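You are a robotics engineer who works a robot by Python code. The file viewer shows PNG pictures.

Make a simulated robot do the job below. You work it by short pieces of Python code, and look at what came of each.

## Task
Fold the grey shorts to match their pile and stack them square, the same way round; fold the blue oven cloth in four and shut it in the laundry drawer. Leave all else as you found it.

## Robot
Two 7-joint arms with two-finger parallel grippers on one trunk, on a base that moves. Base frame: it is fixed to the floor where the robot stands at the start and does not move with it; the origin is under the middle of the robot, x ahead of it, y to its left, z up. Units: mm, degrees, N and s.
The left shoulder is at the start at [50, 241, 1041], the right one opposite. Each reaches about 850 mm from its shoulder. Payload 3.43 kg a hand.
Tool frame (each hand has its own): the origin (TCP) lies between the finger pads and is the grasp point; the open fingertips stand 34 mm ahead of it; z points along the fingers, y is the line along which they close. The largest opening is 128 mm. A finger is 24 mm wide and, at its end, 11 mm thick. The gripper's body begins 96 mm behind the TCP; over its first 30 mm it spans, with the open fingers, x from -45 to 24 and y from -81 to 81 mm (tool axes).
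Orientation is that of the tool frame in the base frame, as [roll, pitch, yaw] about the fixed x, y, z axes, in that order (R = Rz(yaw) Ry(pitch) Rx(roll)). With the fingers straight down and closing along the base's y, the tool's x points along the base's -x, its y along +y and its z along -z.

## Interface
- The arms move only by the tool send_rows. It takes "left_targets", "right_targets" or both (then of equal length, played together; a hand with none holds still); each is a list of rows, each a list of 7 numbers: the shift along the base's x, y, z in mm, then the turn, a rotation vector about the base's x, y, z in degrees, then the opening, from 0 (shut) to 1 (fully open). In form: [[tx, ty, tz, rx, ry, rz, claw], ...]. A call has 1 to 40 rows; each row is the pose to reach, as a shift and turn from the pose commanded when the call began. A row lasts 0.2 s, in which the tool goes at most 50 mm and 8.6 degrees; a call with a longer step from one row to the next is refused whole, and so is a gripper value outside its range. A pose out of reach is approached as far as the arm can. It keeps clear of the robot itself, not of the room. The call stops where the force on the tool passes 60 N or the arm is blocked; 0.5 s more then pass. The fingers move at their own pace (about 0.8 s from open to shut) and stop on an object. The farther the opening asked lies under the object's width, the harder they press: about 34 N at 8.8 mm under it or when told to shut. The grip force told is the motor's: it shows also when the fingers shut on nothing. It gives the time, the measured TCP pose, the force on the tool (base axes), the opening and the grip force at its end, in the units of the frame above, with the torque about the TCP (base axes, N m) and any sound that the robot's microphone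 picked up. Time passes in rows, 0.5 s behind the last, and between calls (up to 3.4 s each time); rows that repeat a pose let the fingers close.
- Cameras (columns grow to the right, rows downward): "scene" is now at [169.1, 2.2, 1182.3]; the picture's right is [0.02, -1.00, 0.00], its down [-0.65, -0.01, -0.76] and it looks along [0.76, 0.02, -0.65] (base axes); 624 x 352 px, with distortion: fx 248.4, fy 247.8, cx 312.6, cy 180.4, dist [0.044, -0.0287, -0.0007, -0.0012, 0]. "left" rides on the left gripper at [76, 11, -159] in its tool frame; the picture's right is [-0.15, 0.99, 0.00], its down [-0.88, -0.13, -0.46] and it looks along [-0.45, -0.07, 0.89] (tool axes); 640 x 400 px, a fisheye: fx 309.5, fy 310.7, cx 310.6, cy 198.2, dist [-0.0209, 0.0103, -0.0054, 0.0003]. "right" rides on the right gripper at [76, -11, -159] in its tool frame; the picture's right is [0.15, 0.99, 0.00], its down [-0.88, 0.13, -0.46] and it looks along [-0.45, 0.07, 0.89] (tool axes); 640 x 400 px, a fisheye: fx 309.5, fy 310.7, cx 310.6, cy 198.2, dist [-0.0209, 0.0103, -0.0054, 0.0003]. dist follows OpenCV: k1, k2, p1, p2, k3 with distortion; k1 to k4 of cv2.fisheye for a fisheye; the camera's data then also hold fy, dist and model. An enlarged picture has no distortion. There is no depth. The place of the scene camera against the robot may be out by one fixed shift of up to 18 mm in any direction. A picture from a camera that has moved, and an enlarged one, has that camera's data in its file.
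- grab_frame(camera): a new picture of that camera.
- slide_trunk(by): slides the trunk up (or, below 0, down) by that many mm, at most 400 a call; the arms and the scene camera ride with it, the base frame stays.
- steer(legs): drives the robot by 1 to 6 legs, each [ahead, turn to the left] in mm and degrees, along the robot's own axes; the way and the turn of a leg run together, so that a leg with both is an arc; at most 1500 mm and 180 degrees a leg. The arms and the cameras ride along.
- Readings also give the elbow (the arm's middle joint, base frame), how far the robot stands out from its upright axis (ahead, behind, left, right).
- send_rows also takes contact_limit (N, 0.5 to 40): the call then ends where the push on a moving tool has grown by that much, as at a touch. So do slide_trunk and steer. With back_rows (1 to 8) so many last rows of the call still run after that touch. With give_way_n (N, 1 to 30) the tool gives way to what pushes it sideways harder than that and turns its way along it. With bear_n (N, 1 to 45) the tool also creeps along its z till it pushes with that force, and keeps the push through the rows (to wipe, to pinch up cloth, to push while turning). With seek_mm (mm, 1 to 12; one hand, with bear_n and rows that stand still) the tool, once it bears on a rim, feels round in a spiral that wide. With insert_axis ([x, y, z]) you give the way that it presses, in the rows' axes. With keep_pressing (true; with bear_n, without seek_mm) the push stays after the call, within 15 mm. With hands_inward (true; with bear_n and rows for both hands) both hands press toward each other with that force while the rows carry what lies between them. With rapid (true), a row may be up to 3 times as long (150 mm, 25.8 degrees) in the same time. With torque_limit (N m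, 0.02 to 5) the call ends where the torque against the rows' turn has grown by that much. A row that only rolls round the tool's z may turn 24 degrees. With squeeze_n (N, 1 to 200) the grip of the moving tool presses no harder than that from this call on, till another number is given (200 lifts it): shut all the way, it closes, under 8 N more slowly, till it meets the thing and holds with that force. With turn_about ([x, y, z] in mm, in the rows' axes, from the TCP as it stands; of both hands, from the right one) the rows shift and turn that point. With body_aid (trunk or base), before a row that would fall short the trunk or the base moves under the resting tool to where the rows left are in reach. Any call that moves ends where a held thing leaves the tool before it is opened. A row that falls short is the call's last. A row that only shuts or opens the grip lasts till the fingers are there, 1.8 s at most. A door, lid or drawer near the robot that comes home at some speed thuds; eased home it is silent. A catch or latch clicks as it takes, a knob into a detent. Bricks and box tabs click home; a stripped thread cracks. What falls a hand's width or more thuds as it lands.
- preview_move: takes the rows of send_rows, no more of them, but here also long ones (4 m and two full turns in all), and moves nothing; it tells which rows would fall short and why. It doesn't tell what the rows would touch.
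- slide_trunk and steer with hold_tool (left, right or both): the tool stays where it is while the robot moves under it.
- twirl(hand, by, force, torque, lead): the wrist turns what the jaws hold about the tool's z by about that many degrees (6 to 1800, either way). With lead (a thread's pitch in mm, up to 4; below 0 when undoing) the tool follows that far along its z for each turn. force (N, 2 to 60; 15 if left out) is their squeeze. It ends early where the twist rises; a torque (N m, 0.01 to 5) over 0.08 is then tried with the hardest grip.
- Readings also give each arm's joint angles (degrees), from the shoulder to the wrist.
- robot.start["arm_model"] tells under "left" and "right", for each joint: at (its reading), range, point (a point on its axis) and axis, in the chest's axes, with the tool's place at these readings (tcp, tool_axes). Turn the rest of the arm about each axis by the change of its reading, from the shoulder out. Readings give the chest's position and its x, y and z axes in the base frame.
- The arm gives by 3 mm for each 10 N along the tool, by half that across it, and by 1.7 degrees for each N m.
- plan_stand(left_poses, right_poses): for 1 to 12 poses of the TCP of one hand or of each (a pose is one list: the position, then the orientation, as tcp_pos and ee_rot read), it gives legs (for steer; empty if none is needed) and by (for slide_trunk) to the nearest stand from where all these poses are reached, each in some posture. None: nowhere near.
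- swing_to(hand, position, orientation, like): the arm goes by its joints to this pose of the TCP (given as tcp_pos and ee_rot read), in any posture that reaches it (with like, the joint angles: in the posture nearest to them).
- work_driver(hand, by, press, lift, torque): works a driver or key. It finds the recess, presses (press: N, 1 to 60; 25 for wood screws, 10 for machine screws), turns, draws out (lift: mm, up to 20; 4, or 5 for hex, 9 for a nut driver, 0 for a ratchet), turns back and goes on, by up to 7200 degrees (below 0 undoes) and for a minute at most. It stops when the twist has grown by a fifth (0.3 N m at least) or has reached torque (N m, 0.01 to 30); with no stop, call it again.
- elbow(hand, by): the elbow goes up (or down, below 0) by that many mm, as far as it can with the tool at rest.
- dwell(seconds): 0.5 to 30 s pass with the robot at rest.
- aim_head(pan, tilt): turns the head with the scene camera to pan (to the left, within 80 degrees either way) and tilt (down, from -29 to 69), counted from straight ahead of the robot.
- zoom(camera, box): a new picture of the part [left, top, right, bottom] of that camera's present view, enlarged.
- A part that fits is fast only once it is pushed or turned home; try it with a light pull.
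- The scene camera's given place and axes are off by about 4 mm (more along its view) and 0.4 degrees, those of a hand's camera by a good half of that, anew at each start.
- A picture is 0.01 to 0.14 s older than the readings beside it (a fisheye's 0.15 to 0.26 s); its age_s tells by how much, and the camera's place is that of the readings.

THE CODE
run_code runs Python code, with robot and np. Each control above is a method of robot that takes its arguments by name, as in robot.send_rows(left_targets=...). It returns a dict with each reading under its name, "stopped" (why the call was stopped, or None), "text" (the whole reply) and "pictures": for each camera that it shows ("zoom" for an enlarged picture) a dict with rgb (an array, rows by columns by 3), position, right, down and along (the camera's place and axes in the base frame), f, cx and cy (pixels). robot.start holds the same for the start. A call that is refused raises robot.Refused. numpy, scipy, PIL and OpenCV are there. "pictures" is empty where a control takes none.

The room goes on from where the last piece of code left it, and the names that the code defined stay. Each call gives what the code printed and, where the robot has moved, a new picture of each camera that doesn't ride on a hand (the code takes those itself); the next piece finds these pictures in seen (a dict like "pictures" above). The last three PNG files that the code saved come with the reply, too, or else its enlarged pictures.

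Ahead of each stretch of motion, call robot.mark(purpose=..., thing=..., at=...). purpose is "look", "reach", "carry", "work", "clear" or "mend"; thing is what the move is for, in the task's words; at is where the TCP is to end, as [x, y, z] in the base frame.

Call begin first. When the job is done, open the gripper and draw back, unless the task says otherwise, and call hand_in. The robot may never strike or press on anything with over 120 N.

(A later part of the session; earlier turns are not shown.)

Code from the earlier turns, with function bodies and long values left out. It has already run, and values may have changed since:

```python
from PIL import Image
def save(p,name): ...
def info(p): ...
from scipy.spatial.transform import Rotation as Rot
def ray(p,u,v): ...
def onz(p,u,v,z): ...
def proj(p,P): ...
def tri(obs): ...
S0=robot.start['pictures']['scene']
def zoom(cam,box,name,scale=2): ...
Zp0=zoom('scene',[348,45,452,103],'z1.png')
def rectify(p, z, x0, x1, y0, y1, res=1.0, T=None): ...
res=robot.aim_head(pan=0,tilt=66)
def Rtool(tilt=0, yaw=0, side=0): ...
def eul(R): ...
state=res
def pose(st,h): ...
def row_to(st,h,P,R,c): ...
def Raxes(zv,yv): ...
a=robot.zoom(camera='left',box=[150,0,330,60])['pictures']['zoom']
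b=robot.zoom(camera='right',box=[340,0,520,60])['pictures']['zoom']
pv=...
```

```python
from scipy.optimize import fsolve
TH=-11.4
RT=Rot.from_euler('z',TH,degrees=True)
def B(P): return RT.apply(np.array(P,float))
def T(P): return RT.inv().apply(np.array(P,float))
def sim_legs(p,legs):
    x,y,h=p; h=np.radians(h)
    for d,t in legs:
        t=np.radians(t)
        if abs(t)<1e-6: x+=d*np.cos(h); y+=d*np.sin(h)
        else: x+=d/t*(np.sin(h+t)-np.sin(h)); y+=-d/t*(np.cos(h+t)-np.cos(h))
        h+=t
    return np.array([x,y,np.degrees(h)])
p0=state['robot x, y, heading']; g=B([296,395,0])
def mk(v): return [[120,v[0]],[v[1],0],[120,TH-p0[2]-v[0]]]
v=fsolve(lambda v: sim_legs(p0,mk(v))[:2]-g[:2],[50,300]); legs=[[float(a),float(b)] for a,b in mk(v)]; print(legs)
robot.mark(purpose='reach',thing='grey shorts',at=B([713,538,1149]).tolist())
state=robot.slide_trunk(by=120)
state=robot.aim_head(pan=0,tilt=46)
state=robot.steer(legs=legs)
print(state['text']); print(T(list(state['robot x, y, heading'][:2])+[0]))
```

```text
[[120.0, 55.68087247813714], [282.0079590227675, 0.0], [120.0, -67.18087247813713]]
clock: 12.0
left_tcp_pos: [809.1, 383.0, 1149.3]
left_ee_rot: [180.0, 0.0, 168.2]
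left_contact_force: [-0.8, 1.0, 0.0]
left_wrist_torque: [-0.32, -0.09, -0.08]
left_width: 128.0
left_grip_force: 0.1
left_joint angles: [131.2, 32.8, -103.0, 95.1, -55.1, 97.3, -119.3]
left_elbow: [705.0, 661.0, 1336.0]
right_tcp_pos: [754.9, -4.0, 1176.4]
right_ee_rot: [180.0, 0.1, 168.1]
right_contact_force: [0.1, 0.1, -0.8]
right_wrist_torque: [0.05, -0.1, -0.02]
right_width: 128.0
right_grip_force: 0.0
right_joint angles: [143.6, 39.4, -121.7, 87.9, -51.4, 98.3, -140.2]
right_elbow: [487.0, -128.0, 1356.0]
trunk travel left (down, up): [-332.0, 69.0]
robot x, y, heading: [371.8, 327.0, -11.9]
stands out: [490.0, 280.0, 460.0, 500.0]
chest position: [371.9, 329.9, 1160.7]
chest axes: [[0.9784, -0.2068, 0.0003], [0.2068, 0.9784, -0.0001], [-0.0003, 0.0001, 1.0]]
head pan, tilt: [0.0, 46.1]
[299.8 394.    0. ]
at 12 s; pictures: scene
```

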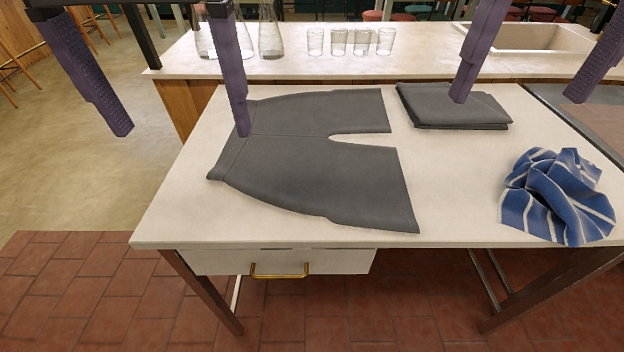

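```python
from PIL import ImageDraw
S2=seen['scene']
def topview(p,z,U0,U1,V0,V1,res=1.0,name=None,grid=50,gain=1.0):
    im=rectify(p,z,U0,U1,V0,V1,res,T=B)
    im=np.clip(im.astype(float)*gain,0,255).astype(np.uint8)
    I=Image.fromarray(im); d=ImageDraw.Draw(I,'RGBA')
    if grid:
        for u in range(int(np.ceil(U0/grid))*grid,int(U1),grid):
            y=(U1-u)/res; d.line([(0,y),(I.width,y)],fill=(255,255,0,70 if u%100 else 120)); d.text((2,y-11),str(u),fill=(255,0,0,255))
        for v in range(int(np.ceil(V0/grid))*grid,int(V1),grid):
            x=(V1-v)/res; d.line([(x,0),(x,I.height)],fill=(255,255,0,70 if v%100 else 120)); d.text((x+2,2),str(v),fill=(255,0,0,255))
    if name: I.save(name)
    return I
def mosaic(z,U0,U1,V0,V1,res=1.0,name=None,grid=50,n=(2,2),gain=1.0,ref=None):
    # top view out of several enlarged pictures of the head camera
    ref=ref or robot.grab_frame(camera='scene')['pictures']['scene']
    Us=np.linspace(U1,U0,n[0]+1); Vs=np.linspace(V1,V0,n[1]+1)
    H=len(np.arange(U1,U0,-res)); W=len(np.arange(V1,V0,-res)); out=np.zeros((H,W,3),np.uint8)
    for i in range(n[0]):
        for j in range(n[1]):
            c=proj(ref,B([[u,v,z] for u in Us[i:i+2] for v in Vs[j:j+2]]))
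            box=[max(0,c[:,0].min()-6),max(0,c[:,1].min()-6),min(623,c[:,0].max()+6),min(351,c[:,1].max()+6)]
            if box[2]-box[0]<8 or box[3]-box[1]<8: continue
            p=robot.zoom(camera='scene',box=[int(b) for b in box])['pictures']['zoom']
            im=rectify(p,z,U0,U1,V0,V1,res,T=B)
            r0,r1=int(round((U1-Us[i])/res)),int(round((U1-Us[i+1])/res)); c0,c1=int(round((V1-Vs[j])/res)),int(round((V1-Vs[j+1])/res))
            out[r0:r1,c0:c1]=im[r0:r1,c0:c1]
    out=np.clip(out.astype(float)*gain,0,255).astype(np.uint8)
    I=Image.fromarray(out); d=ImageDraw.Draw(I,'RGBA')
    if grid:
        for u in range(int(np.ceil(U0/grid))*grid,int(U1),grid):
            y=(U1-u)/res; d.line([(0,y),(I.width,y)],fill=(255,255,0,50 if u%100 else 100)); d.text((2,y-11),str(u),fill=(255,0,0,255))
        for v in range(int(np.ceil(V0/grid))*grid,int(V1),grid):
            x=(V1-v)/res; d.line([(x,0),(x,I.height)],fill=(255,255,0,50 if v%100 else 100)); d.text((x+2,2),str(v),fill=(255,0,0,255))
    if name: I.save(name)
    return I
mosaic(850,680,1480,-450,800,1.0,'top.png',n=(3,3))
Zp2=zoom('scene',[385,70,525,149],'z1.png')
Zh2=zoom('scene',[180,225,390,300],'z2.png')
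```

```text
at 12 s; pictures: top.png, z1.png, z2.png
```

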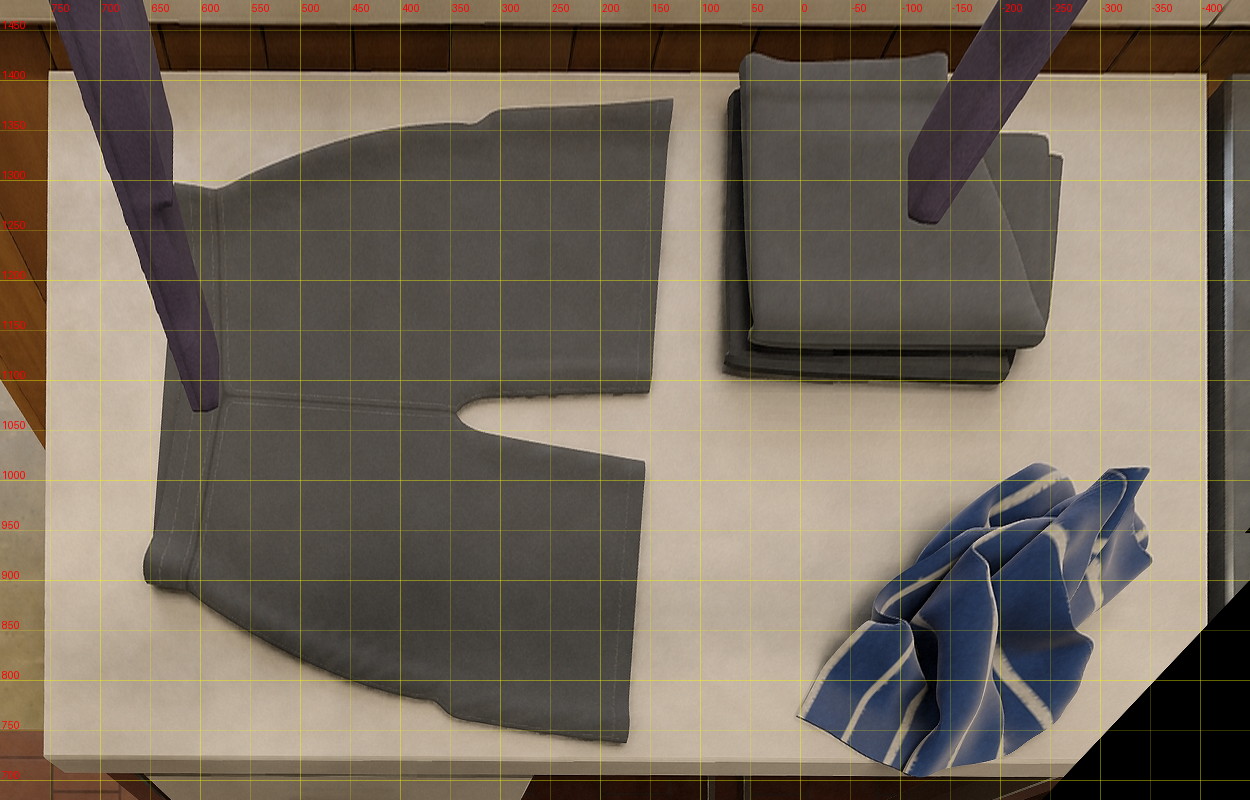

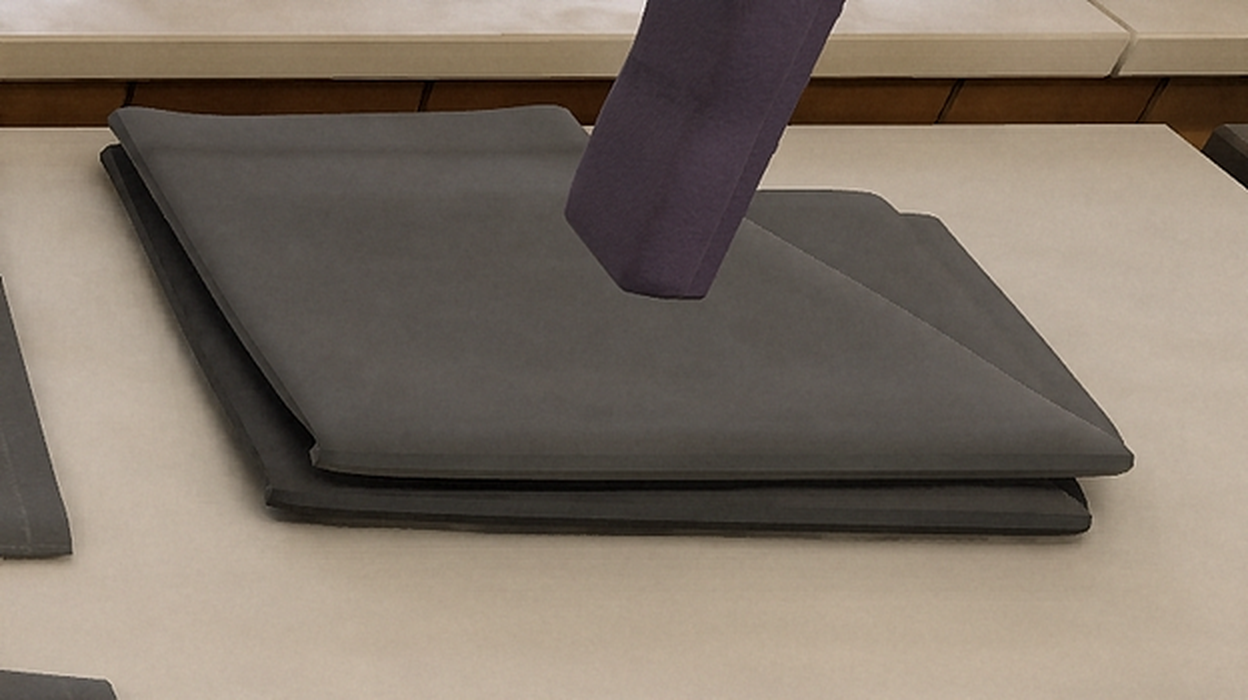

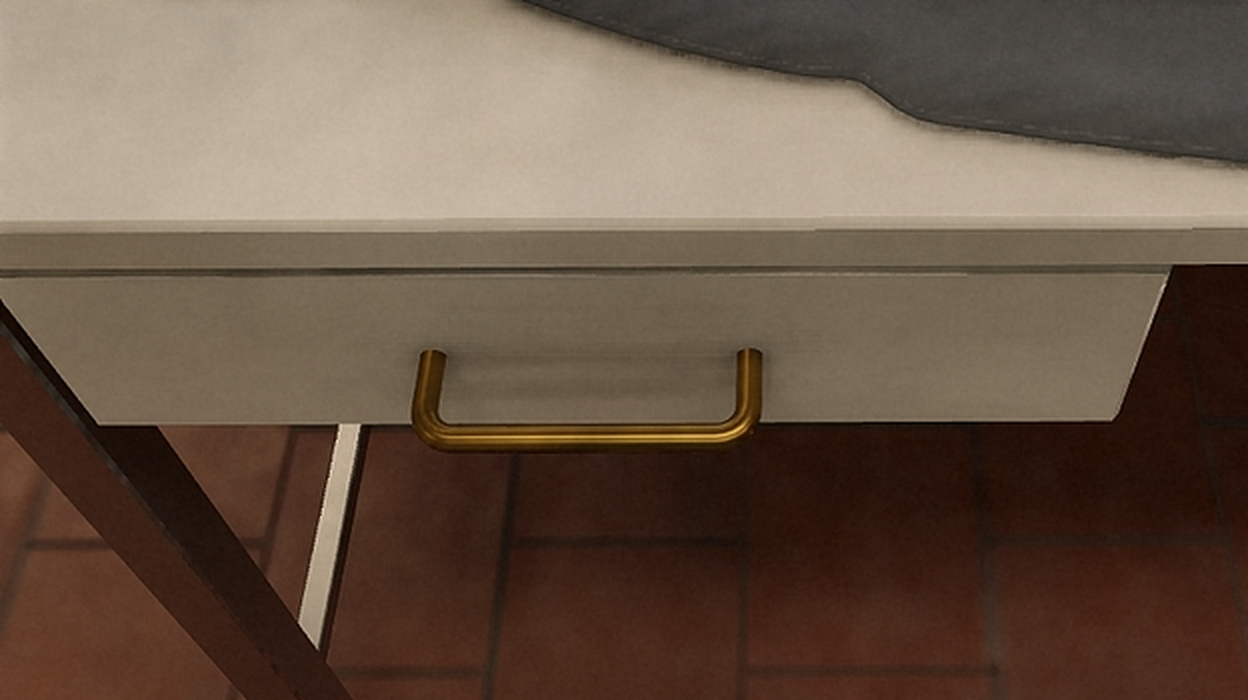

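```python
def tt(obs):
    X,e=tri(obs); return T(X),np.round(e,1)
# S0 3x picture coords
print('handle feet',tt([(Zh2,433/2,355/2),(S0,587/3,446/3)]),tt([(Zh2,750/2,353/2),(S0,695/3,459/3)]))
print('handle bar ends',tt([(Zh2,428/2,430/2),(S0,576/3,462/3)]),tt([(Zh2,745/2,430/2),(S0,683/3,476/3)]))
print('drawer br',tt([(Zh2,1115/2,420/2),(S0,843/3,527/3)]),'tr',tt([(Zh2,1168/2,275/2),(S0,835/3,422/3)]))
print('pile near left top',tt([(Zp2,314/2,452/2),(Zp0,143/2,382/2)]))
print('pile near left low',tt([(Zp2,268/2,505/2),(Zp0,98/2,450/2)]))
print('pile near right top',tt([(Zp2,1131/2,455/2),(Zp0,1119/2,462/2)]))
print('pile near right low',tt([(Zp2,1088/2,528/2),(Zp0,1065/2,553/2)]))
print('pile far left top',tt([(Zp2,115/2,108/2),(Zp0,188/2,153/2)]))
print('pile waist right top',tt([(Zp2,565/2,107/2),(Zp0,733/2,184/2)]))
print('pile hem right top',tt([(Zp2,936/2,216/2),(Zp0,1122/2,301/2)]),tt([(Zp2,880/2,195/2),(Zp0,1057/2,274/2)]))
L2=robot.grab_frame(camera='left')['pictures']['left']; R2=robot.grab_frame(camera='right')['pictures']['right']
Image.fromarray(np.vstack([L2['rgb'][::-1,::-1],R2['rgb'][::-1,::-1]])).save('h.png')
Zw=zoom('scene',[195,140,275,195],'z1.png')
Zk=zoom('scene',[320,170,430,240],'z2.png')
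```

```text
handle feet (array([721.4, 528.4, 753.3]), array([1.5, 1.5])) (array([719.2, 407.5, 757.5]), array([1.5, 1.5]))
handle bar ends (array([694.2, 525.4, 751.5]), array([0.3, 0.3])) (array([691.9, 408.3, 754.7]), array([0.2, 0.2]))
drawer br (array([719.2, 259. , 695.9]), array([0.9, 0.9])) tr (array([720.1, 258.3, 818.3]), array([1.7, 1.7]))
pile near left top (array([1103.6,   72.7,  879.1]), array([0.3, 0.3]))
pile near left low (array([1101.1,   83.4,  859.4]), array([0.6, 0.6]))
pile near right top (array([1099. , -200.8,  878.9]), array([0.8, 0.8]))
pile near right low (array([1087.7, -191.9,  857. ]), array([1.3, 1.3]))
pile far left top (array([1365.2,   76.3,  876.7]), array([1.3, 1.3]))
pile waist right top (array([1365.4, -113.4,  876.8]), array([0.7, 0.7]))
pile hem right top (array([1283.4, -232.3,  869.6]), array([0.7, 0.7])) (array([1292.1, -212. ,  874.2]), array([0.7, 0.7]))
at 12 s; pictures: h.png, z1.png, z2.png
```

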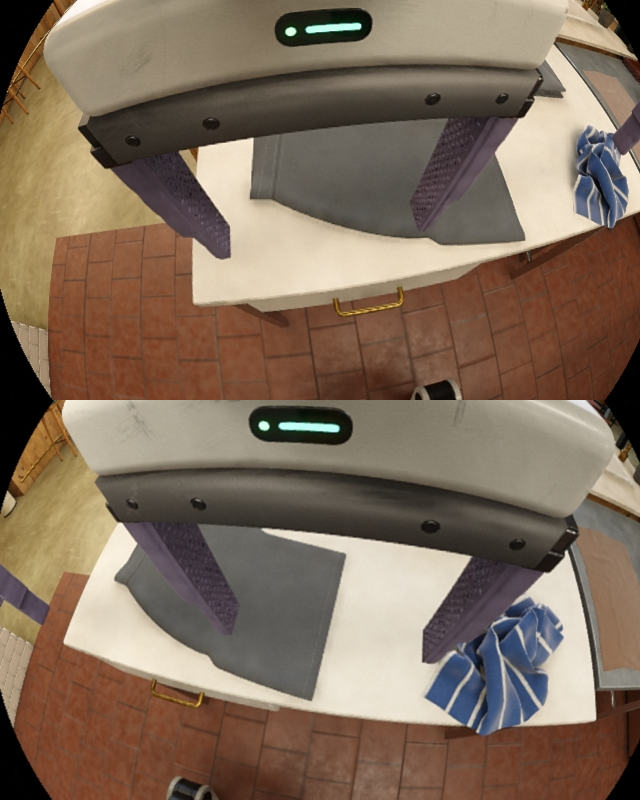

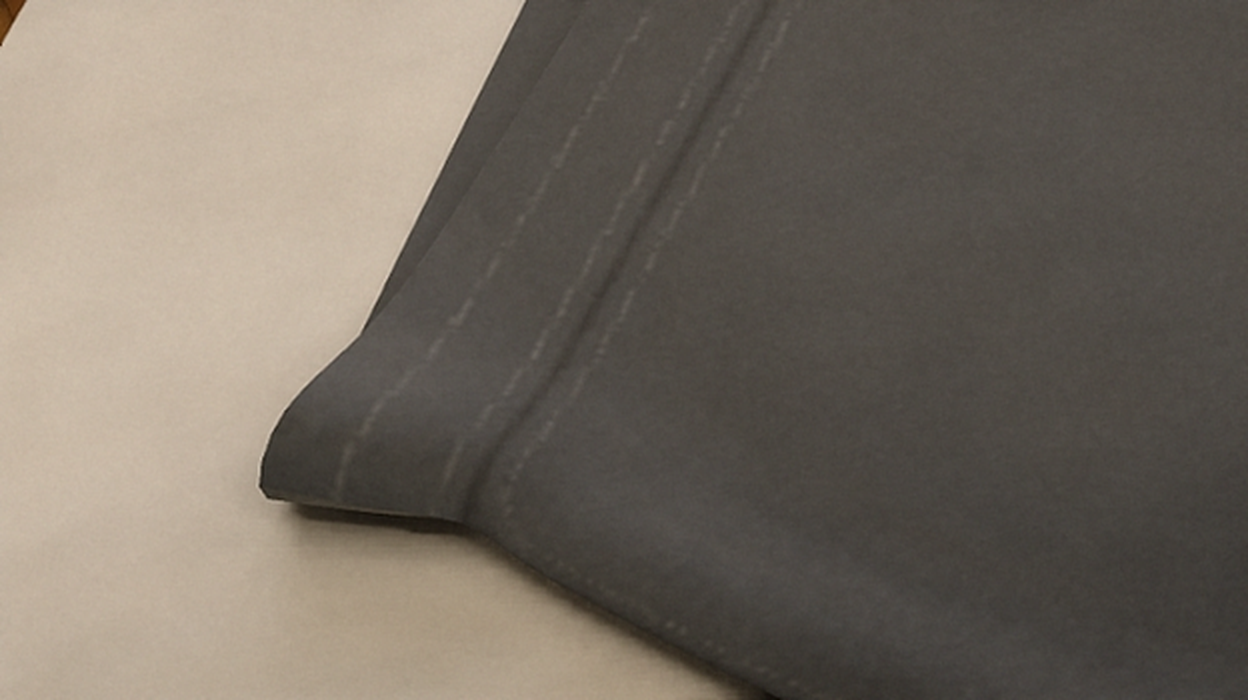

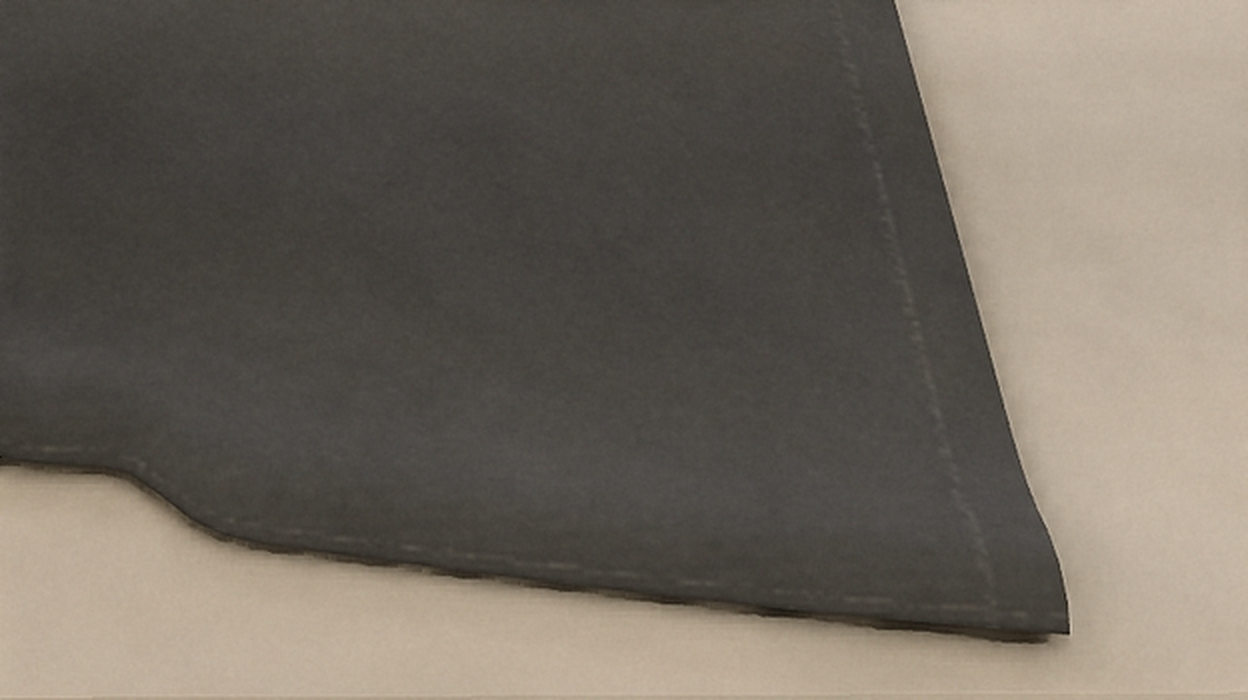

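```python
a=robot.zoom(camera='left',box=[60,0,380,30])['pictures']['zoom']
b=robot.zoom(camera='right',box=[260,0,580,30])['pictures']['zoom']
Image.fromarray(np.vstack([a['rgb'],b['rgb']])).save('z3.png')
def RB(tilt=0,yaw=0,side=0,roll=0): return RT*Rtool(tilt,yaw,side)*Rot.from_euler('z',roll,degrees=True)
for z in (1000,950,900,850,800,775,750,700):
    Rr=RT*Raxes([-0.5,-0.5,-0.7],[-0.7,0.7,0])
    rows=[row_to(state,'left',B([300+330,394+160,z]),Rr,0),row_to(state,'left',B([300+60,394+120,z]),Rr,0)]
    pv=robot.preview_move(left_targets=rows)
    print(z,pv['text'][30:120])
```

```text
1000 w 2 (row 2: joint 4 at its end (1 is at the shoulder); short by 101.0 mm and 0.0 degrees; 
950 w 2 (row 2: joint 4 at its end (1 is at the shoulder); short by 96.0 mm and 0.0 degrees; n
900 w 2 (row 2: the arm would meet the robot's body; short by 125.0 mm and 0.0 degrees; no cle
850 w 2 (row 2: the arm would meet the robot's body; short by 125.0 mm and 0.0 degrees; no cle
800 w 2 (row 2: the arm would meet the robot's body; short by 125.0 mm and 0.0 degrees; no cle
775 w 2 (row 2: the arm would meet the robot's body; short by 125.0 mm and 0.0 degrees; no cle
750 w 2 (row 2: the arm would meet the robot's body; short by 125.0 mm and 0.0 degrees; no cle
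700 w 2 (row 2: the arm would meet the robot's body; short by 125.0 mm and 0.0 degrees; no cle
at 12 s; pictures: scene, z3.png
```

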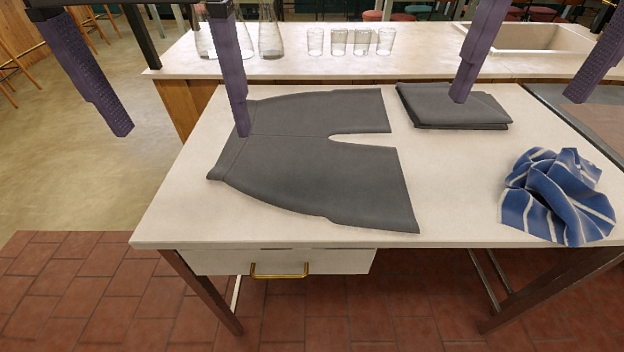

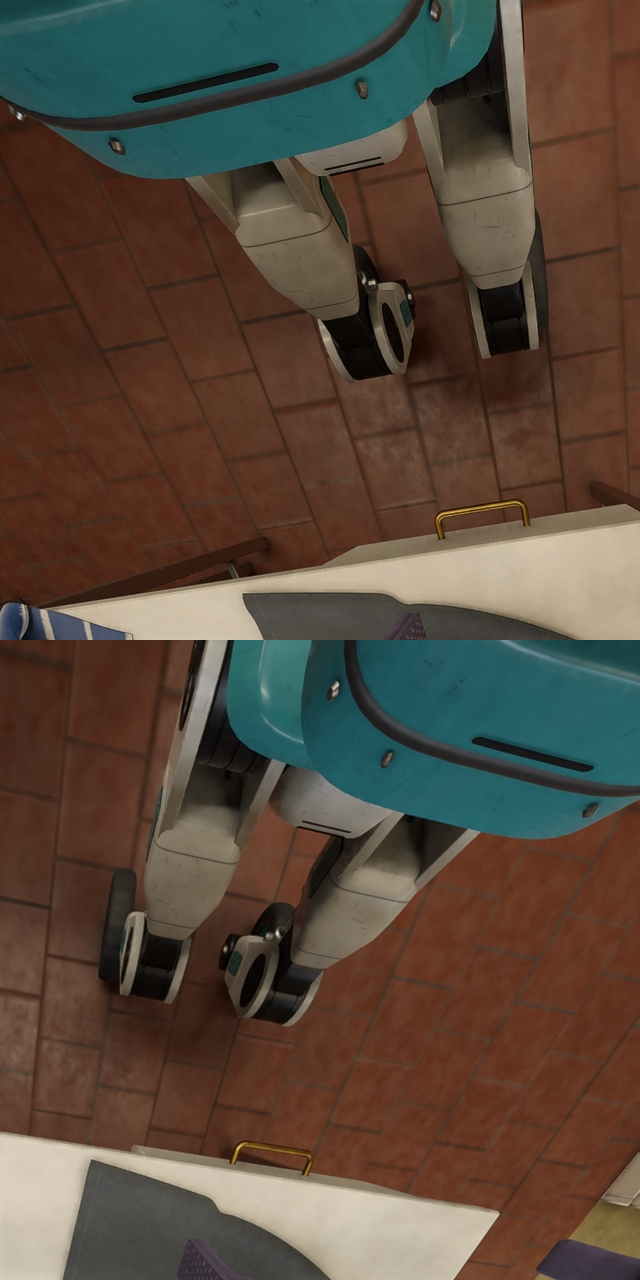

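```python
o=np.array([300,394,0])
for n,pa,pb in [('bolt r',(118,146),(388,119)),('bolt l',(363,88),(590,169)),('pelvis slot',(354,163),(326,186)),('thigh line l',(488,195),(358,253)),('thigh line r',(282,238),(197,222)),('thigh low l',(495,278),(320,320)),('knee l',(510,356),(262,382)),('handle',(483,503),(273,505)),('hem corner',(244,594),(91,520))]:
    X,e=tt([(a,*pa),(b,*pb)]); print(n,X,X-o,e)
```

```text
bolt r [436.4 320.1 956.1] [136.4 -73.9 956.1] [2.3 2.3]
bolt l [436.6 476.  954. ] [136.6  82.  954. ] [2.2 2.2]
pelvis slot [341.4 398.5 703.5] [ 41.4   4.5 703.5] [2.3 2.3]
thigh line l [335.4 531.6 578.2] [ 35.4 137.6 578.2] [1.6 1.6]
thigh line r [357.7 268.2 632.1] [  57.7 -125.8  632.1] [0.9 0.9]
thigh low l [409.3 523.4 551.3] [109.3 129.4 551.3] [1.6 1.6]
knee l [474.1 524.3 395. ] [174.1 130.3 395. ] [2.9 2.9]
handle [693.2 465.1 728.2] [393.2  71.1 728.2] [1.6 1.6]
hem corner [738.6 171.9 852. ] [ 438.6 -222.1  852. ] [2.4 2.4]
at 12 s; pictures: none, as the robot has not moved
```

```python
from scipy.spatial.transform import Slerp
from scipy.interpolate import PchipInterpolator
CMD={}
def sync(st,hands=('left','right')):
    for h in hands:
        p,R=pose(st,h); c=CMD[h][2] if h in CMD else st[h+'_width']/128
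        CMD[h]=[p,R,c]
sync(state)
def show(st):
    print('t',st['clock'],'stopped',st['stopped'],'| robot',T(list(st['robot x, y, heading'][:2])+[0])[:2],round(st['robot x, y, heading'][2]-TH,1),'chest z',st['chest position'][2])
    for h in ('left','right'):
        p,R=pose(st,h); M=(RT.inv()*R).as_matrix()
        print(' ',h,T(p),'z',np.round(M[:,2],2).tolist(),'y',np.round(M[:,1],2).tolist(),'F',T(st[h+'_contact_force']),'w',st[h+'_width'],'g',st[h+'_grip_force'],'q',[int(x) for x in st[h+'_joint angles']])
    for k in st:
        if k not in KN: print('  ',k,':',st[k])
KN=set(robot.start.keys())
def path(ways,vmax=40,wmax=7.5,n=None,ease=True):
    # ways: {hand:[(P in table frame or None,R or None,claw or None),...]} of equal length; flowing curve through them
    H=list(ways); K=len(ways[H[0]]); D={}
    for h in H:
        P=[CMD[h][0]];R=[CMD[h][1]];C=[CMD[h][2]]
        for p,r,c in ways[h]:
            P.append(P[-1] if p is None else B(p)); R.append(R[-1] if r is None else r); C.append(C[-1] if c is None else c)
        D[h]=(np.array(P),Rot.concatenate(R),np.array(C,float))
    seg=np.full(K,0.3)
    for h in H:
        P,R,C=D[h]
        seg=np.maximum(seg,np.linalg.norm(np.diff(P,axis=0),axis=1)/vmax)
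        seg=np.maximum(seg,np.degrees((R[1:]*R[:-1].inv()).magnitude())/wmax)
    s=np.r_[0,np.cumsum(seg)]; N=n or max(1,int(np.ceil(s[-1]))+(2 if ease else 0))
    while True:
        if ease and N>3:
            w=np.ones(N); w[0]=w[-1]=0.4; w[1]=min(w[1],0.8); w[-2]=min(w[-2],0.8)
        else: w=np.ones(N)
        t=np.minimum(np.cumsum(w)/w.sum()*s[-1],s[-1]); out={}; ok=True
        for h in H:
            P,R,C=D[h]
            Pi=PchipInterpolator(s,P)(t); Ri=Slerp(s,R)(t); Ci=np.interp(t,s,C)
            out[h]=(Pi,Ri,Ci)
            if np.linalg.norm(np.diff(np.vstack([P[0],Pi]),axis=0),axis=1).max()>49.5: ok=False
            RR=Rot.concatenate([R[0],Ri])
            if np.degrees((RR[1:]*RR[:-1].inv()).magnitude()).max()>8.5: ok=False
        if ok: return out
        N+=1
def torows(tr):
    a={}
    for h,(P,R,C) in tr.items():
        p0,R0,_=CMD[h]
        a[h+'_targets']=np.hstack([P-p0,(R*R0.inv()).as_rotvec(degrees=True).reshape(-1,3),np.clip(C,0,1)[:,None]]).tolist()
    return a
def pre(tr):
    a=torows(tr); print(len(list(a.values())[0]),'rows:',robot.preview_move(**a)['text'][:500])
def play(tr,check=True,**kw):
    global state
    a=torows(tr)
    if check:
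        t=robot.preview_move(**a)['text']
        if not t.startswith('every row'): print('NOT RUN:',t); raise RuntimeError('reach')
    state=robot.send_rows(**a,**kw)
    for h,(P,R,C) in tr.items():
        if state['stopped'] or 'bear_n' in kw or 'give_way_n' in kw or 'body_aid' in kw:
            p,r=pose(state,h); CMD[h]=[p,r,float(C[-1])]
        else: CMD[h]=[P[-1],R[len(P)-1],float(C[-1])]
    show(state); return state
def drive(legs,**kw):
    global state
    state=robot.steer(legs=[[float(a),float(b)] for a,b in legs],**kw); sync(state); show(state)
def hands(name='h.png',flip=False):
    L=robot.grab_frame(camera='left')['pictures']['left']; R=robot.grab_frame(camera='right')['pictures']['right']
    f=(lambda x:x[::-1,::-1]) if flip else (lambda x:x)
    Image.fromarray(np.hstack([f(L['rgb']),f(R['rgb'])])).save(name); return L,R
# preview: same poses relative to the robot as they will be from U=540
dU=-240
for tl,tr_ in [(35,42),(40,45),(45,50)]:
    tr=path({'left':[([1050+dU,590,1080],RB(10,0,0,-90),0.7),([1220+dU,600,980],RB(tl,0,0,-179.9),0.5),([1250+dU,600,880],RB(tl,0,0,-179.9),0.5)],
         'right':[([1080+dU,150,1080],RB(10,0,0,90),0.7),([1290+dU,150,980],RB(tr_,0,0,179.9),0.5),([1340+dU,150,880],RB(tr_,0,0,179.9),0.5)]})
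    pre(tr)
show(state)
```

```text
30 rows: left hand would fall short: row 27, 28, 29, 30 (row 27: the arm is stretched; short by 15.0 mm and 222.0 degrees; another posture of the arm reaches the last pose; with body_aid the robot looks for a place from which the rows are in reach)
30 rows: left hand would fall short: row 27, 28, 29, 30 (row 27: the arm is stretched; short by 14.0 mm and 220.0 degrees; another posture of the arm reaches the last pose; with body_aid the robot looks for a place from which the rows are in reach)
30 rows: left hand would fall short: row 27, 28, 29, 30 (row 27: joint 4 at its end (1 is at the shoulder); short by 14.0 mm and 219.0 degrees; another posture of the arm reaches the last pose; with body_aid the robot looks for a place from which the rows are in reach)
t 12.0 stopped None | robot [299.8 394. ] -0.5 chest z 1160.7
  left [ 717.4  535.4 1149.3] z [0.0, 0.0, -1.0] y [0.01, 1.0, 0.0] F [-1.   0.8  0. ] w 128.0 g 0.1 q [131, 32, -103, 95, -55, 97, -119]
  right [ 740.8  145.3 1176.4] z [0.0, -0.0, -1.0] y [0.01, 1.0, 0.0] F [ 0.1  0.1 -0.8] w 128.0 g 0.0 q [143, 39, -121, 87, -51, 98, -140]
at 12 s; pictures: scene
```

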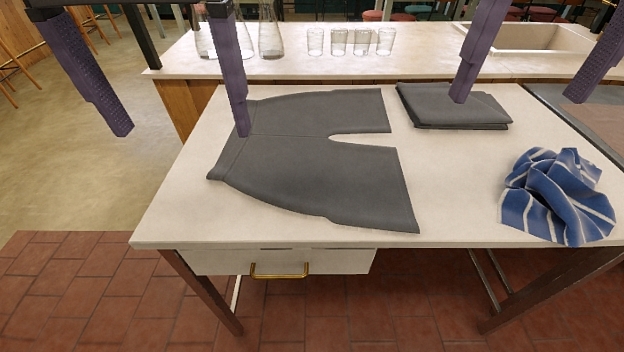

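```python
from scipy.optimize import least_squares
AM=robot.start['arm_model']
def fk(h,q):
    m=AM[h]; R=np.eye(3); t=np.zeros(3); pts=[]
    for i in range(7):
        ax=np.array(m['axis'][i]); ax=ax/np.linalg.norm(ax); p=np.array(m['point'][i])
        pts.append(R@p+t)
        Ri=Rot.from_rotvec(ax*np.radians(q[i]-m['at'][i])).as_matrix()
        t=t+R@(p-Ri@p); R=R@Ri
    return R@np.array(m['tcp'])+t, R@np.array(m['tool_axes']).T, np.array(pts)
def ik(h,P,R,q0,stand,w=0.05):
    # stand=(U,V,heading in table frame,chest z); P in table frame; R in base frame
    Rc=Rot.from_euler('z',stand[2],degrees=True)
    Pc=Rc.inv().apply(np.array(P,float)-[stand[0],stand[1],stand[3]]); Rl=(Rc.inv()*RT.inv()*R).as_matrix()
    rg=np.array(AM[h]['range']); q0=np.clip(np.array(q0,float),rg[:,0]+1.1,rg[:,1]-1.1)
    def f(q):
        p,r,_=fk(h,q); return np.r_[p-Pc,4*np.degrees(Rot.from_matrix(r@Rl.T).as_rotvec()),w*(q-q0)]
    s=least_squares(f,q0,bounds=(rg[:,0]+1,rg[:,1]-1)); e=f(s.x)
    return s.x,np.linalg.norm(e[:3]),np.linalg.norm(e[3:6])/4
def trace(tr,stand,q0=None,every=3):
    out={}
    for h,(P,R,C) in tr.items():
        q=np.array(state[h+'_joint angles']) if q0 is None else q0[h]
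        for i in range(len(P)):
            q,e,a=ik(h,T(P[i]),R[i],q,stand)
            if i%every==0 or i==len(P)-1: print(h,i,T(P[i]).round(),q.round(),round(e,1),round(a,1),'elbow',fk(h,q)[2][3].round())
        out[h]=q
    return out
trace(tr,(299.8,394,-0.5,1160.7))
```

```text
left 0 [ 719.  538. 1147.] [ 131.   34. -104.   96.  -55.   97. -117.] 0.0 0.0 elbow [255. 397. 174.]
left 3 [ 735.  554. 1134.] [ 132.   36. -108.   97.  -57.   92. -100.] 0.0 0.0 elbow [247. 410. 171.]
left 6 [ 756.  569. 1117.] [ 133.   38. -113.   97.  -60.   88.  -81.] 0.0 0.0 elbow [242. 418. 169.]
left 9 [ 781.  581. 1100.] [ 133.   38. -117.   97.  -62.   83.  -62.] 0.0 0.0 elbow [242. 417. 169.]
left 12 [ 808.  590. 1081.] [ 132.   36. -122.   94.  -64.   78.  -43.] 0.0 0.0 elbow [250. 408. 169.]
left 15 [ 842.  594. 1064.] [ 131.   39. -125.   95.  -68.   67.  -24.] 0.0 0.0 elbow [247. 422. 158.]
left 18 [ 882.  597. 1048.] [ 129.   39. -128.   95.  -75.   56.   -3.] 0.0 0.0 elbow [251. 425. 149.]
left 21 [ 924.  599. 1028.] [ 127.   37. -132.   94.  -86.   44.   24.] 0.0 0.0 elbow [264. 415. 143.]
left 24 [964. 600. 998.] [ 121.   32. -134.   91. -105.   39.   60.] 0.0 0.0 elbow [288. 396. 126.]
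left 27 [998. 600. 930.] [ 109.   28. -133.   83. -119.   36.   80.] 0.0 0.0 elbow [320. 373.  78.]
left 29 [1010.  600.  880.] [ 102.   25. -133.   76. -124.   33.   83.] 0.0 0.0 elbow [334. 360.  44.]
right 0 [ 743.  146. 1173.] [ 144.   39. -122.   88.  -51.   97. -137.] 0.0 0.0 elbow [ 207. -424.  196.]
right 3 [ 758.  147. 1151.] [ 144.   39. -126.   90.  -51.   91. -118.] 0.0 0.0 elbow [ 208. -424.  195.]
right 6 [ 781.  148. 1128.] [ 143.   38. -131.   90.  -52.   83.  -98.] 0.0 0.0 elbow [ 213. -419.  196.]
right 9 [ 808.  149. 1105.] [ 142.   35. -135.   89.  -52.   77.  -78.] 0.0 0.0 elbow [ 224. -406.  198.]
right 12 [ 838.  150. 1081.] [ 139.   30. -139.   85.  -52.   70.  -58.] 0.0 0.0 elbow [ 241. -386.  198.]
right 15 [ 875.  151. 1062.] [ 137.   32. -142.   86.  -53.   57.  -41.] 0.0 0.0 elbow [ 244. -394.  188.]
right 18 [ 922.  151. 1045.] [ 135.   31. -146.   85.  -54.   43.  -22.] 0.0 0.0 elbow [ 255. -391.  179.]
right 21 [ 974.  150. 1026.] [ 128.   29. -146.   82.  -66.   31.    7.] 0.0 0.0 elbow [ 277. -382.  159.]
right 24 [1027.  150.  998.] [ 120.   24. -146.   75.  -90.   23.   49.] 0.0 0.0 elbow [ 308. -357.  128.]
right 27 [1079.  150.  930.] [ 104.   17. -145.   57.  -98.   19.   64.] 0.0 0.0 elbow [ 345. -320.   58.]
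right 29 [1100.  150.  880.] [  92.   13. -139.   41.  -90.   18.   50.] 0.0 0.0 elbow [ 355. -299.   -3.]
at 12 s; pictures: none, as the robot has not moved
```

```python
def torows(tr):
    a={}
    for h,(P,R,C) in tr.items():
        p0,R0,_=CMD[h]
        rv=(R*R0.inv()).as_rotvec(degrees=True).reshape(-1,3)
        for i in range(1,len(rv)):
            n=np.linalg.norm(rv[i])
            if n>1e-6:
                alt=rv[i]*(1-360/n)
                if np.linalg.norm(alt-rv[i-1])<np.linalg.norm(rv[i]-rv[i-1]): rv[i]=alt
        a[h+'_targets']=np.hstack([P-p0,rv,np.clip(C,0,1)[:,None]]).tolist()
    return a
for tl,tr_ in [(25,35),(35,40),(40,45)]:
    tr=path({'left':[([1050+dU,590,1080],RB(10,0,0,-90),0.7),([1220+dU,600,980],RB(tl,0,0,-179.9),0.5),([1250+dU,600,880],RB(tl,0,0,-179.9),0.5)],
         'right':[([1080+dU,150,1080],RB(10,0,0,90),0.7),([1290+dU,150,980],RB(tr_,0,0,179.9),0.5),([1340+dU,150,880],RB(tr_,0,0,179.9),0.5)]})
    pre(tr)
```

```text
30 rows: right hand would fall short: row 29, 30 (row 29: the arm is stretched; short by 6.0 mm and 0.0 degrees; no clear posture reaches the last pose from here; it does with the base 100.0 mm ahead and 0.0 to the left; it does with the tool turned by [-6.0, -29.0, 0.0] degrees about the base axes; with body_aid the robot looks for a place from which the rows are in reach)
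30 rows: every row is in reach
30 rows: every row is in reach
at 12 s; pictures: scene
```

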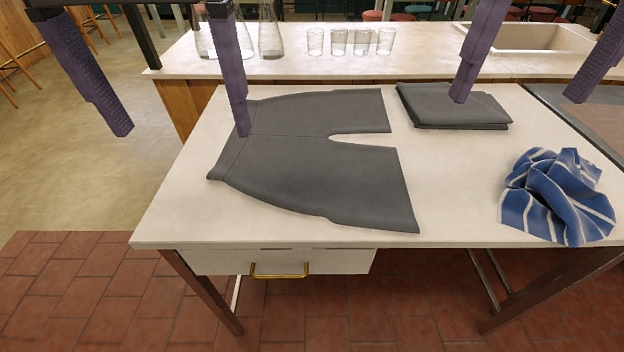

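```python
robot.mark(purpose='reach',thing='grey shorts, far waist corner and far hem corner',at=B([1344,150,882]).tolist())
drive([[240,0.5]])
tr=path({'left':[([1050,585,1085],RB(10,0,0,-90),0.75),([1225,603,935],RB(36,0,0,-179.9),0.5)],
         'right':[([1090,150,1085],RB(12,0,0,90),0.75),([1315,152,935],RB(42,0,0,179.9),0.5)]})
play(tr)
L3,R3=hands()
```

```text
t 14.1 stopped None | robot [540.3 396.7] -0.2 chest z 1160.7
  left [ 958.4  535.5 1148.9] z [0.0, 0.0, -1.0] y [0.0, 1.0, 0.0] F [-1.3  0.5 -0.3] w 128.0 g 0.1 q [131, 32, -103, 95, -55, 97, -119]
  right [ 983.6  145.5 1176.1] z [0.0, -0.0, -1.0] y [0.0, 1.0, 0.0] F [ 0.7 -0.4 -1.7] w 128.0 g 0.0 q [143, 39, -121, 87, -51, 98, -140]
t 19.9 stopped None | robot [540.9 396.7] -0.2 chest z 1161.0
  left [1225.1  603.   935.4] z [0.59, 0.0, -0.81] y [0.0, -1.0, -0.0] F [-0.1 -0.3  1.2] w 65.0 g 0.0 q [107, 29, -125, 79, -102, 44, 60]
  right [1314.9  151.8  934.7] z [0.67, 0.0, -0.74] y [0.0, -1.0, -0.0] F [-0.1 -0.7 -0.8] w 65.0 g 0.0 q [98, 20, -125, 50, -88, 34, 39]
   left joints allow a turn about the tool's z of : [230.0, -120.0]
   right joints allow a turn about the tool's z of : [130.0, -210.0]
at 20 s; pictures: scene, h.png
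```

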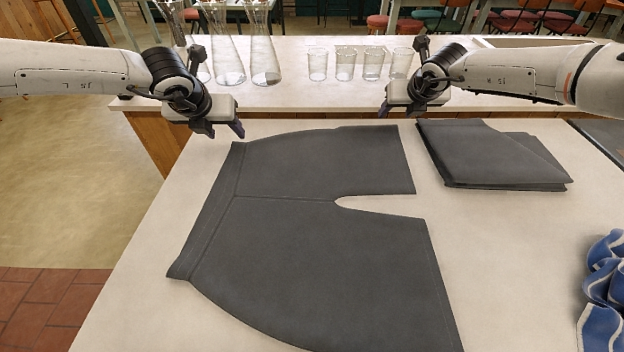

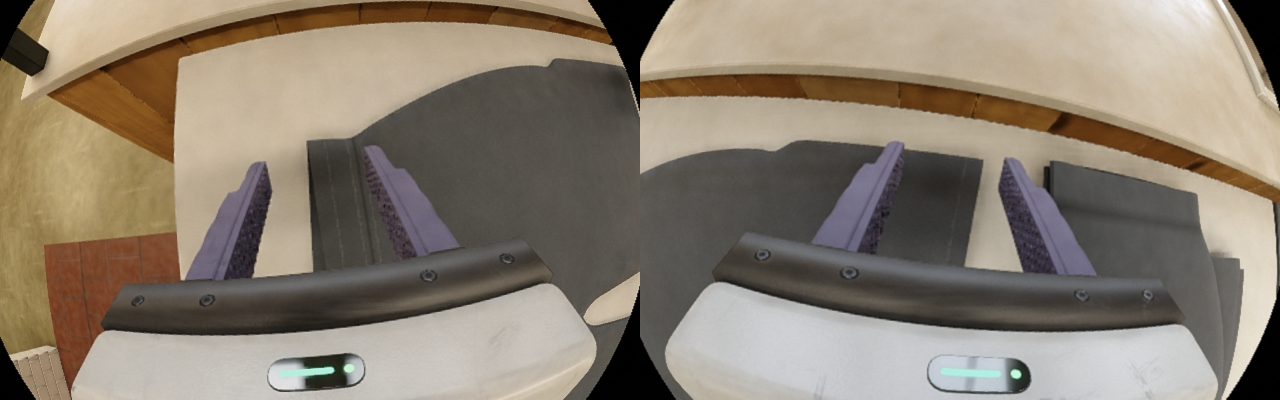

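```python
S3=seen['scene']
a=robot.zoom(camera='left',box=[250,90,400,240])['pictures']['zoom']
b=robot.zoom(camera='right',box=[250,100,430,260])['pictures']['zoom']
Image.fromarray(np.hstack([a['rgb'],b['rgb']])).save('z1.png')
c=robot.zoom(camera='scene',box=[190,105,294,163])['pictures']['zoom']
d=robot.zoom(camera='scene',box=[350,100,454,158])['pictures']['zoom']
Image.fromarray(np.hstack([c['rgb'],d['rgb']])).save('z2.png')
mosaic(850,700,1450,-300,780,1.0,'top.png',n=(3,3))
```

```text
at 20 s; pictures: z1.png, z2.png, top.png
```

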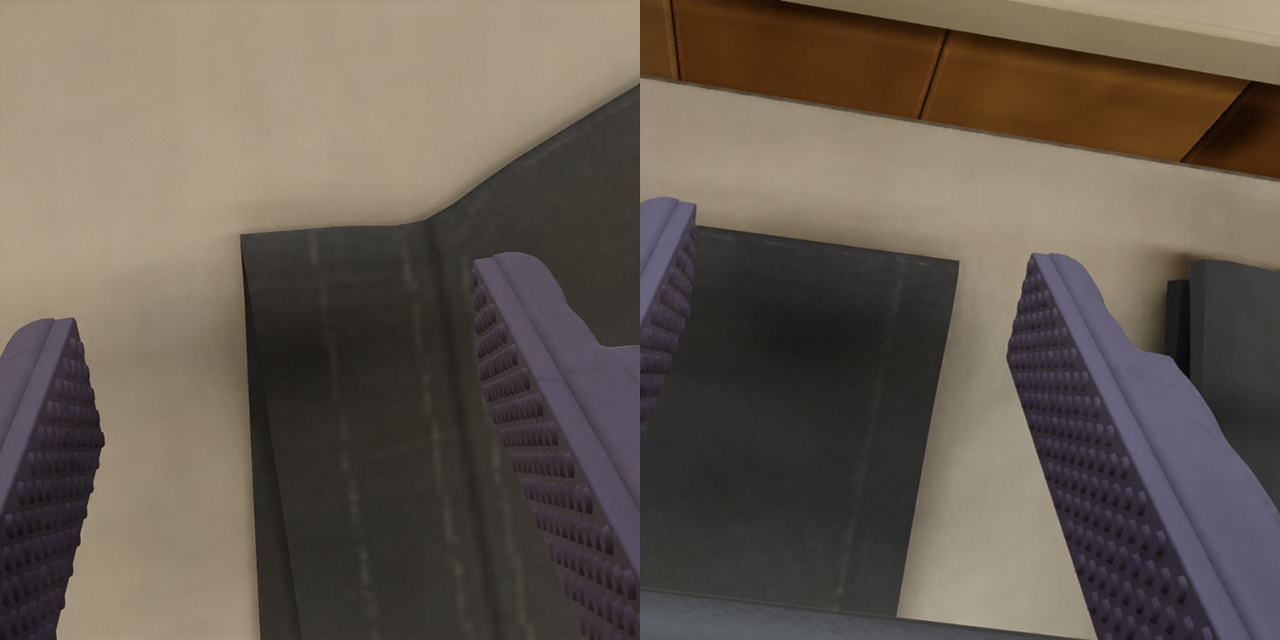

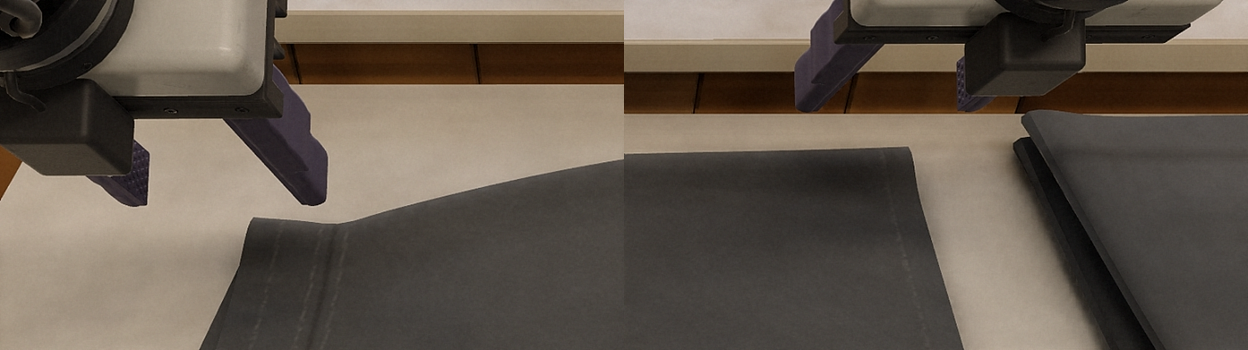

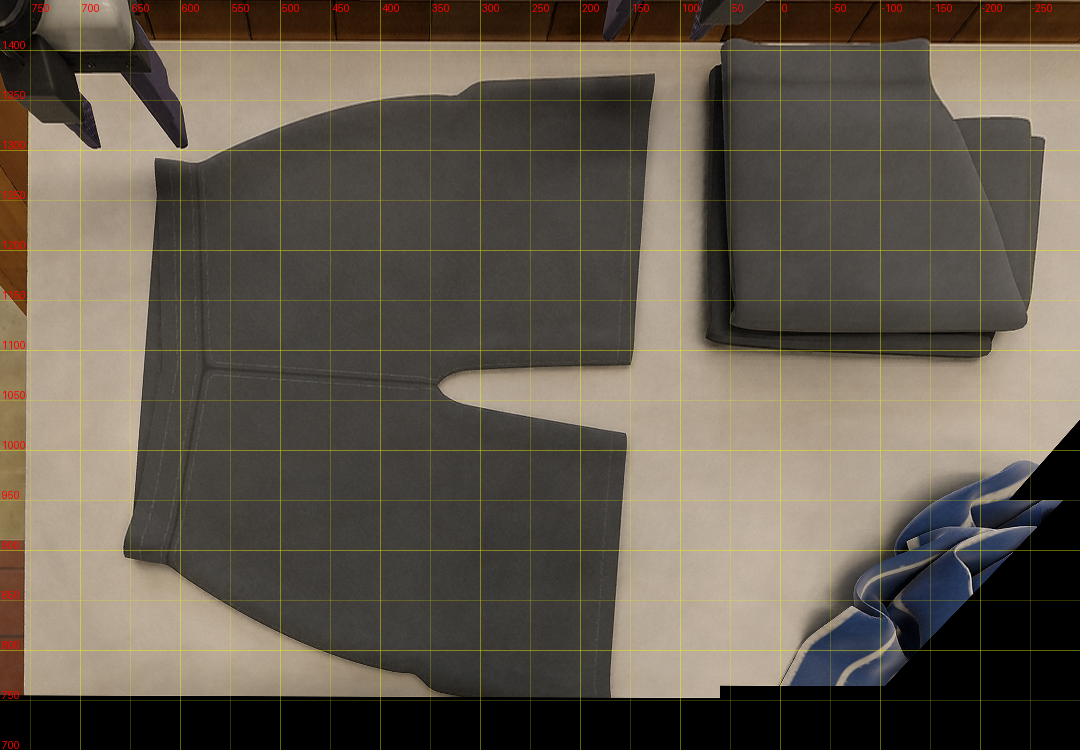

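```python
print('waist corner',tt([(a,241,235),(c,253,217)]))
print('waistband notch',tt([(a,428,220),(c,342,224)]))
print('hem corner',tt([(b,959-640,262),(d,909-624,147)]))
print('pile far left top',tt([(b,1190-640,261),(d,1024-624,113)]))
print('pile far left low',tt([(b,1168-640,281),(d,1014-624,141)]))
print('table far edge',T(onz(b,20,80,849)),T(onz(b,620,178,849)),T(onz(d,300,114,849)))
print('waist top-layer edge',T(onz(a,262,400,856)),T(onz(a,250,400,851)))
for h,p in (('left',c),('right',d)):
    P,R=pose(state,h); print(h,proj(p,[P+R.apply([-10,s*38,34]) for s in (-1,1)]))
```

```text
waist corner (array([1279.2,  611.9,  863.1]), array([7.4, 7.4]))
waistband notch (array([1277.6,  571.7,  860.7]), array([6.2, 6.2]))
hem corner (array([1376.1,  122. ,  849.1]), array([3., 3.]))
pile far left top (array([1375.8,   67.2,  870.6]), array([3.7, 3.7]))
pile far left low (array([1377.5,   66.1,  852.7]), array([4.1, 4.1]))
table far edge [1416.2  207.5  849. ] [1414.4   34.1  849. ] [1408.9  109.1  849. ]
waist top-layer edge [1248.6  605.6  856. ] [1250.   608.4  851. ]
left [[160.1 198.2]
 [335.5 197.9]]
right [[199.6 106.5]
 [358.4 106.2]]
at 20 s; pictures: none, as the robot has not moved
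```

```python
def draw(p,pts,col=(255,0,0),I=None,r=3):
    I=I or Image.fromarray(p['rgb']); d=ImageDraw.Draw(I)
    for u,v in proj(p,pts): d.ellipse([u-r,v-r,u+r,v+r],outline=col)
    return I
def tips(P,R,w): return [P+R.apply([x,s*w/2,34]) for s in (-1,1) for x in (-12,12)]
ims=[]
for h,p,g,t in (('left',a,[1243,590,882],36),('right',b,[1343,143,882],42)):
    P,R=pose(state,h); I=draw(p,tips(P,R,65)); I=draw(p,tips(B(g),R,64),(0,255,0),I); ims.append(np.array(I))
Image.fromarray(np.hstack(ims)).save('z1.png')
print(T(onz(a,241,235,863)),T(onz(b,319,262,853)))
```

```text
[1282.7  605.4  863. ] [1373.3  119.9  853. ]
at 20 s; pictures: z1.png
```

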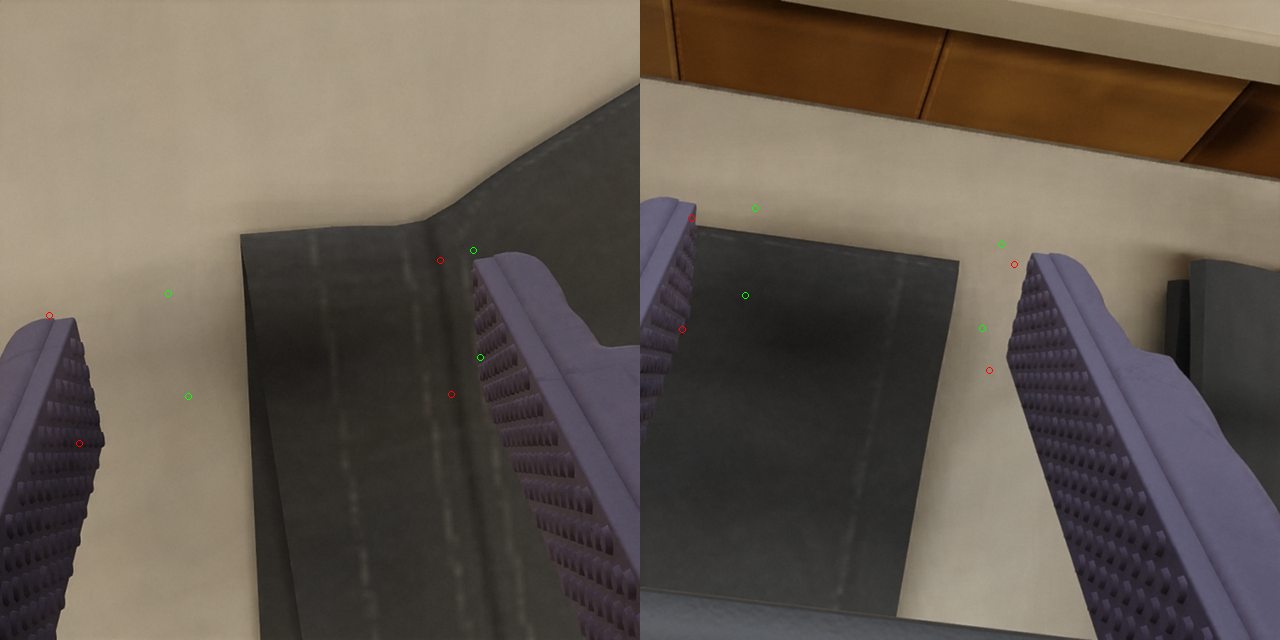

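```python
play(path({'left':[([1245,576,891],None,0.5)],'right':[([1334,158,889.5],None,0.5)]},n=4))
def still(hs,n,claw=None): 
    return {h:(np.tile(CMD[h][0],(n,1)),Rot.concatenate([CMD[h][1]]*n),np.full(n,CMD[h][2] if claw is None else claw)) for h in hs}
play(still(['left','right'],6),bear_n=7,keep_pressing=True)
def hz(boxl=(230,90,410,250),boxr=(230,90,410,250),name='z1.png'):
    a=robot.zoom(camera='left',box=list(boxl))['pictures']['zoom']
    b=robot.zoom(camera='right',box=list(boxr))['pictures']['zoom']
    Image.fromarray(np.hstack([a['rgb'],b['rgb']])).save(name); return a,b
a,b=hz()
```

```text
t 21.6 stopped None | robot [540.9 396.7] -0.2 chest z 1161.0
  left [1244.6  575.9  891.3] z [0.59, 0.0, -0.81] y [-0.0, -1.0, -0.0] F [-1.8  0.9  1.8] w 65.0 g 0.0 q [100, 22, -124, 69, -104, 41, 61]
  right [1333.5  157.9  889.2] z [0.67, -0.0, -0.74] y [-0.0, -1.0, -0.0] F [-0.5  0.7 -2.6] w 64.0 g 0.1 q [89, 14, -121, 35, -84, 32, 30]
   left joints allow a turn about the tool's z of : [230.0, -120.0]
   right joints allow a turn about the tool's z of : [140.0, -200.0]
t 23.3 stopped None | robot [540.9 396.7] -0.2 chest z 1161.1
  left [1247.7  575.6  887. ] z [0.59, 0.0, -0.81] y [0.0, -1.0, -0.0] F [-1.1  1.7  2.6] w 64.0 g 0.0 q [99, 22, -124, 68, -104, 41, 61]
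  right [1341.   158.3  885.8] z [0.67, -0.0, -0.74] y [-0.0, -1.0, 0.0] F [-2.5  0.   4. ] w 64.0 g 0.1 q [87, 11, -118, 28, -82, 33, 25]
   left_mean force : [-0.74, 1.64, 1.99]
   left_still pressing with : 7
   right_mean force : [-1.6, 0.68, 1.93]
   right_still pressing with : 7
   left joints allow a turn about the tool's z of : [230.0, -120.0]
   right joints allow a turn about the tool's z of : [150.0, -190.0]
at 23 s; pictures: scene, z1.png
```

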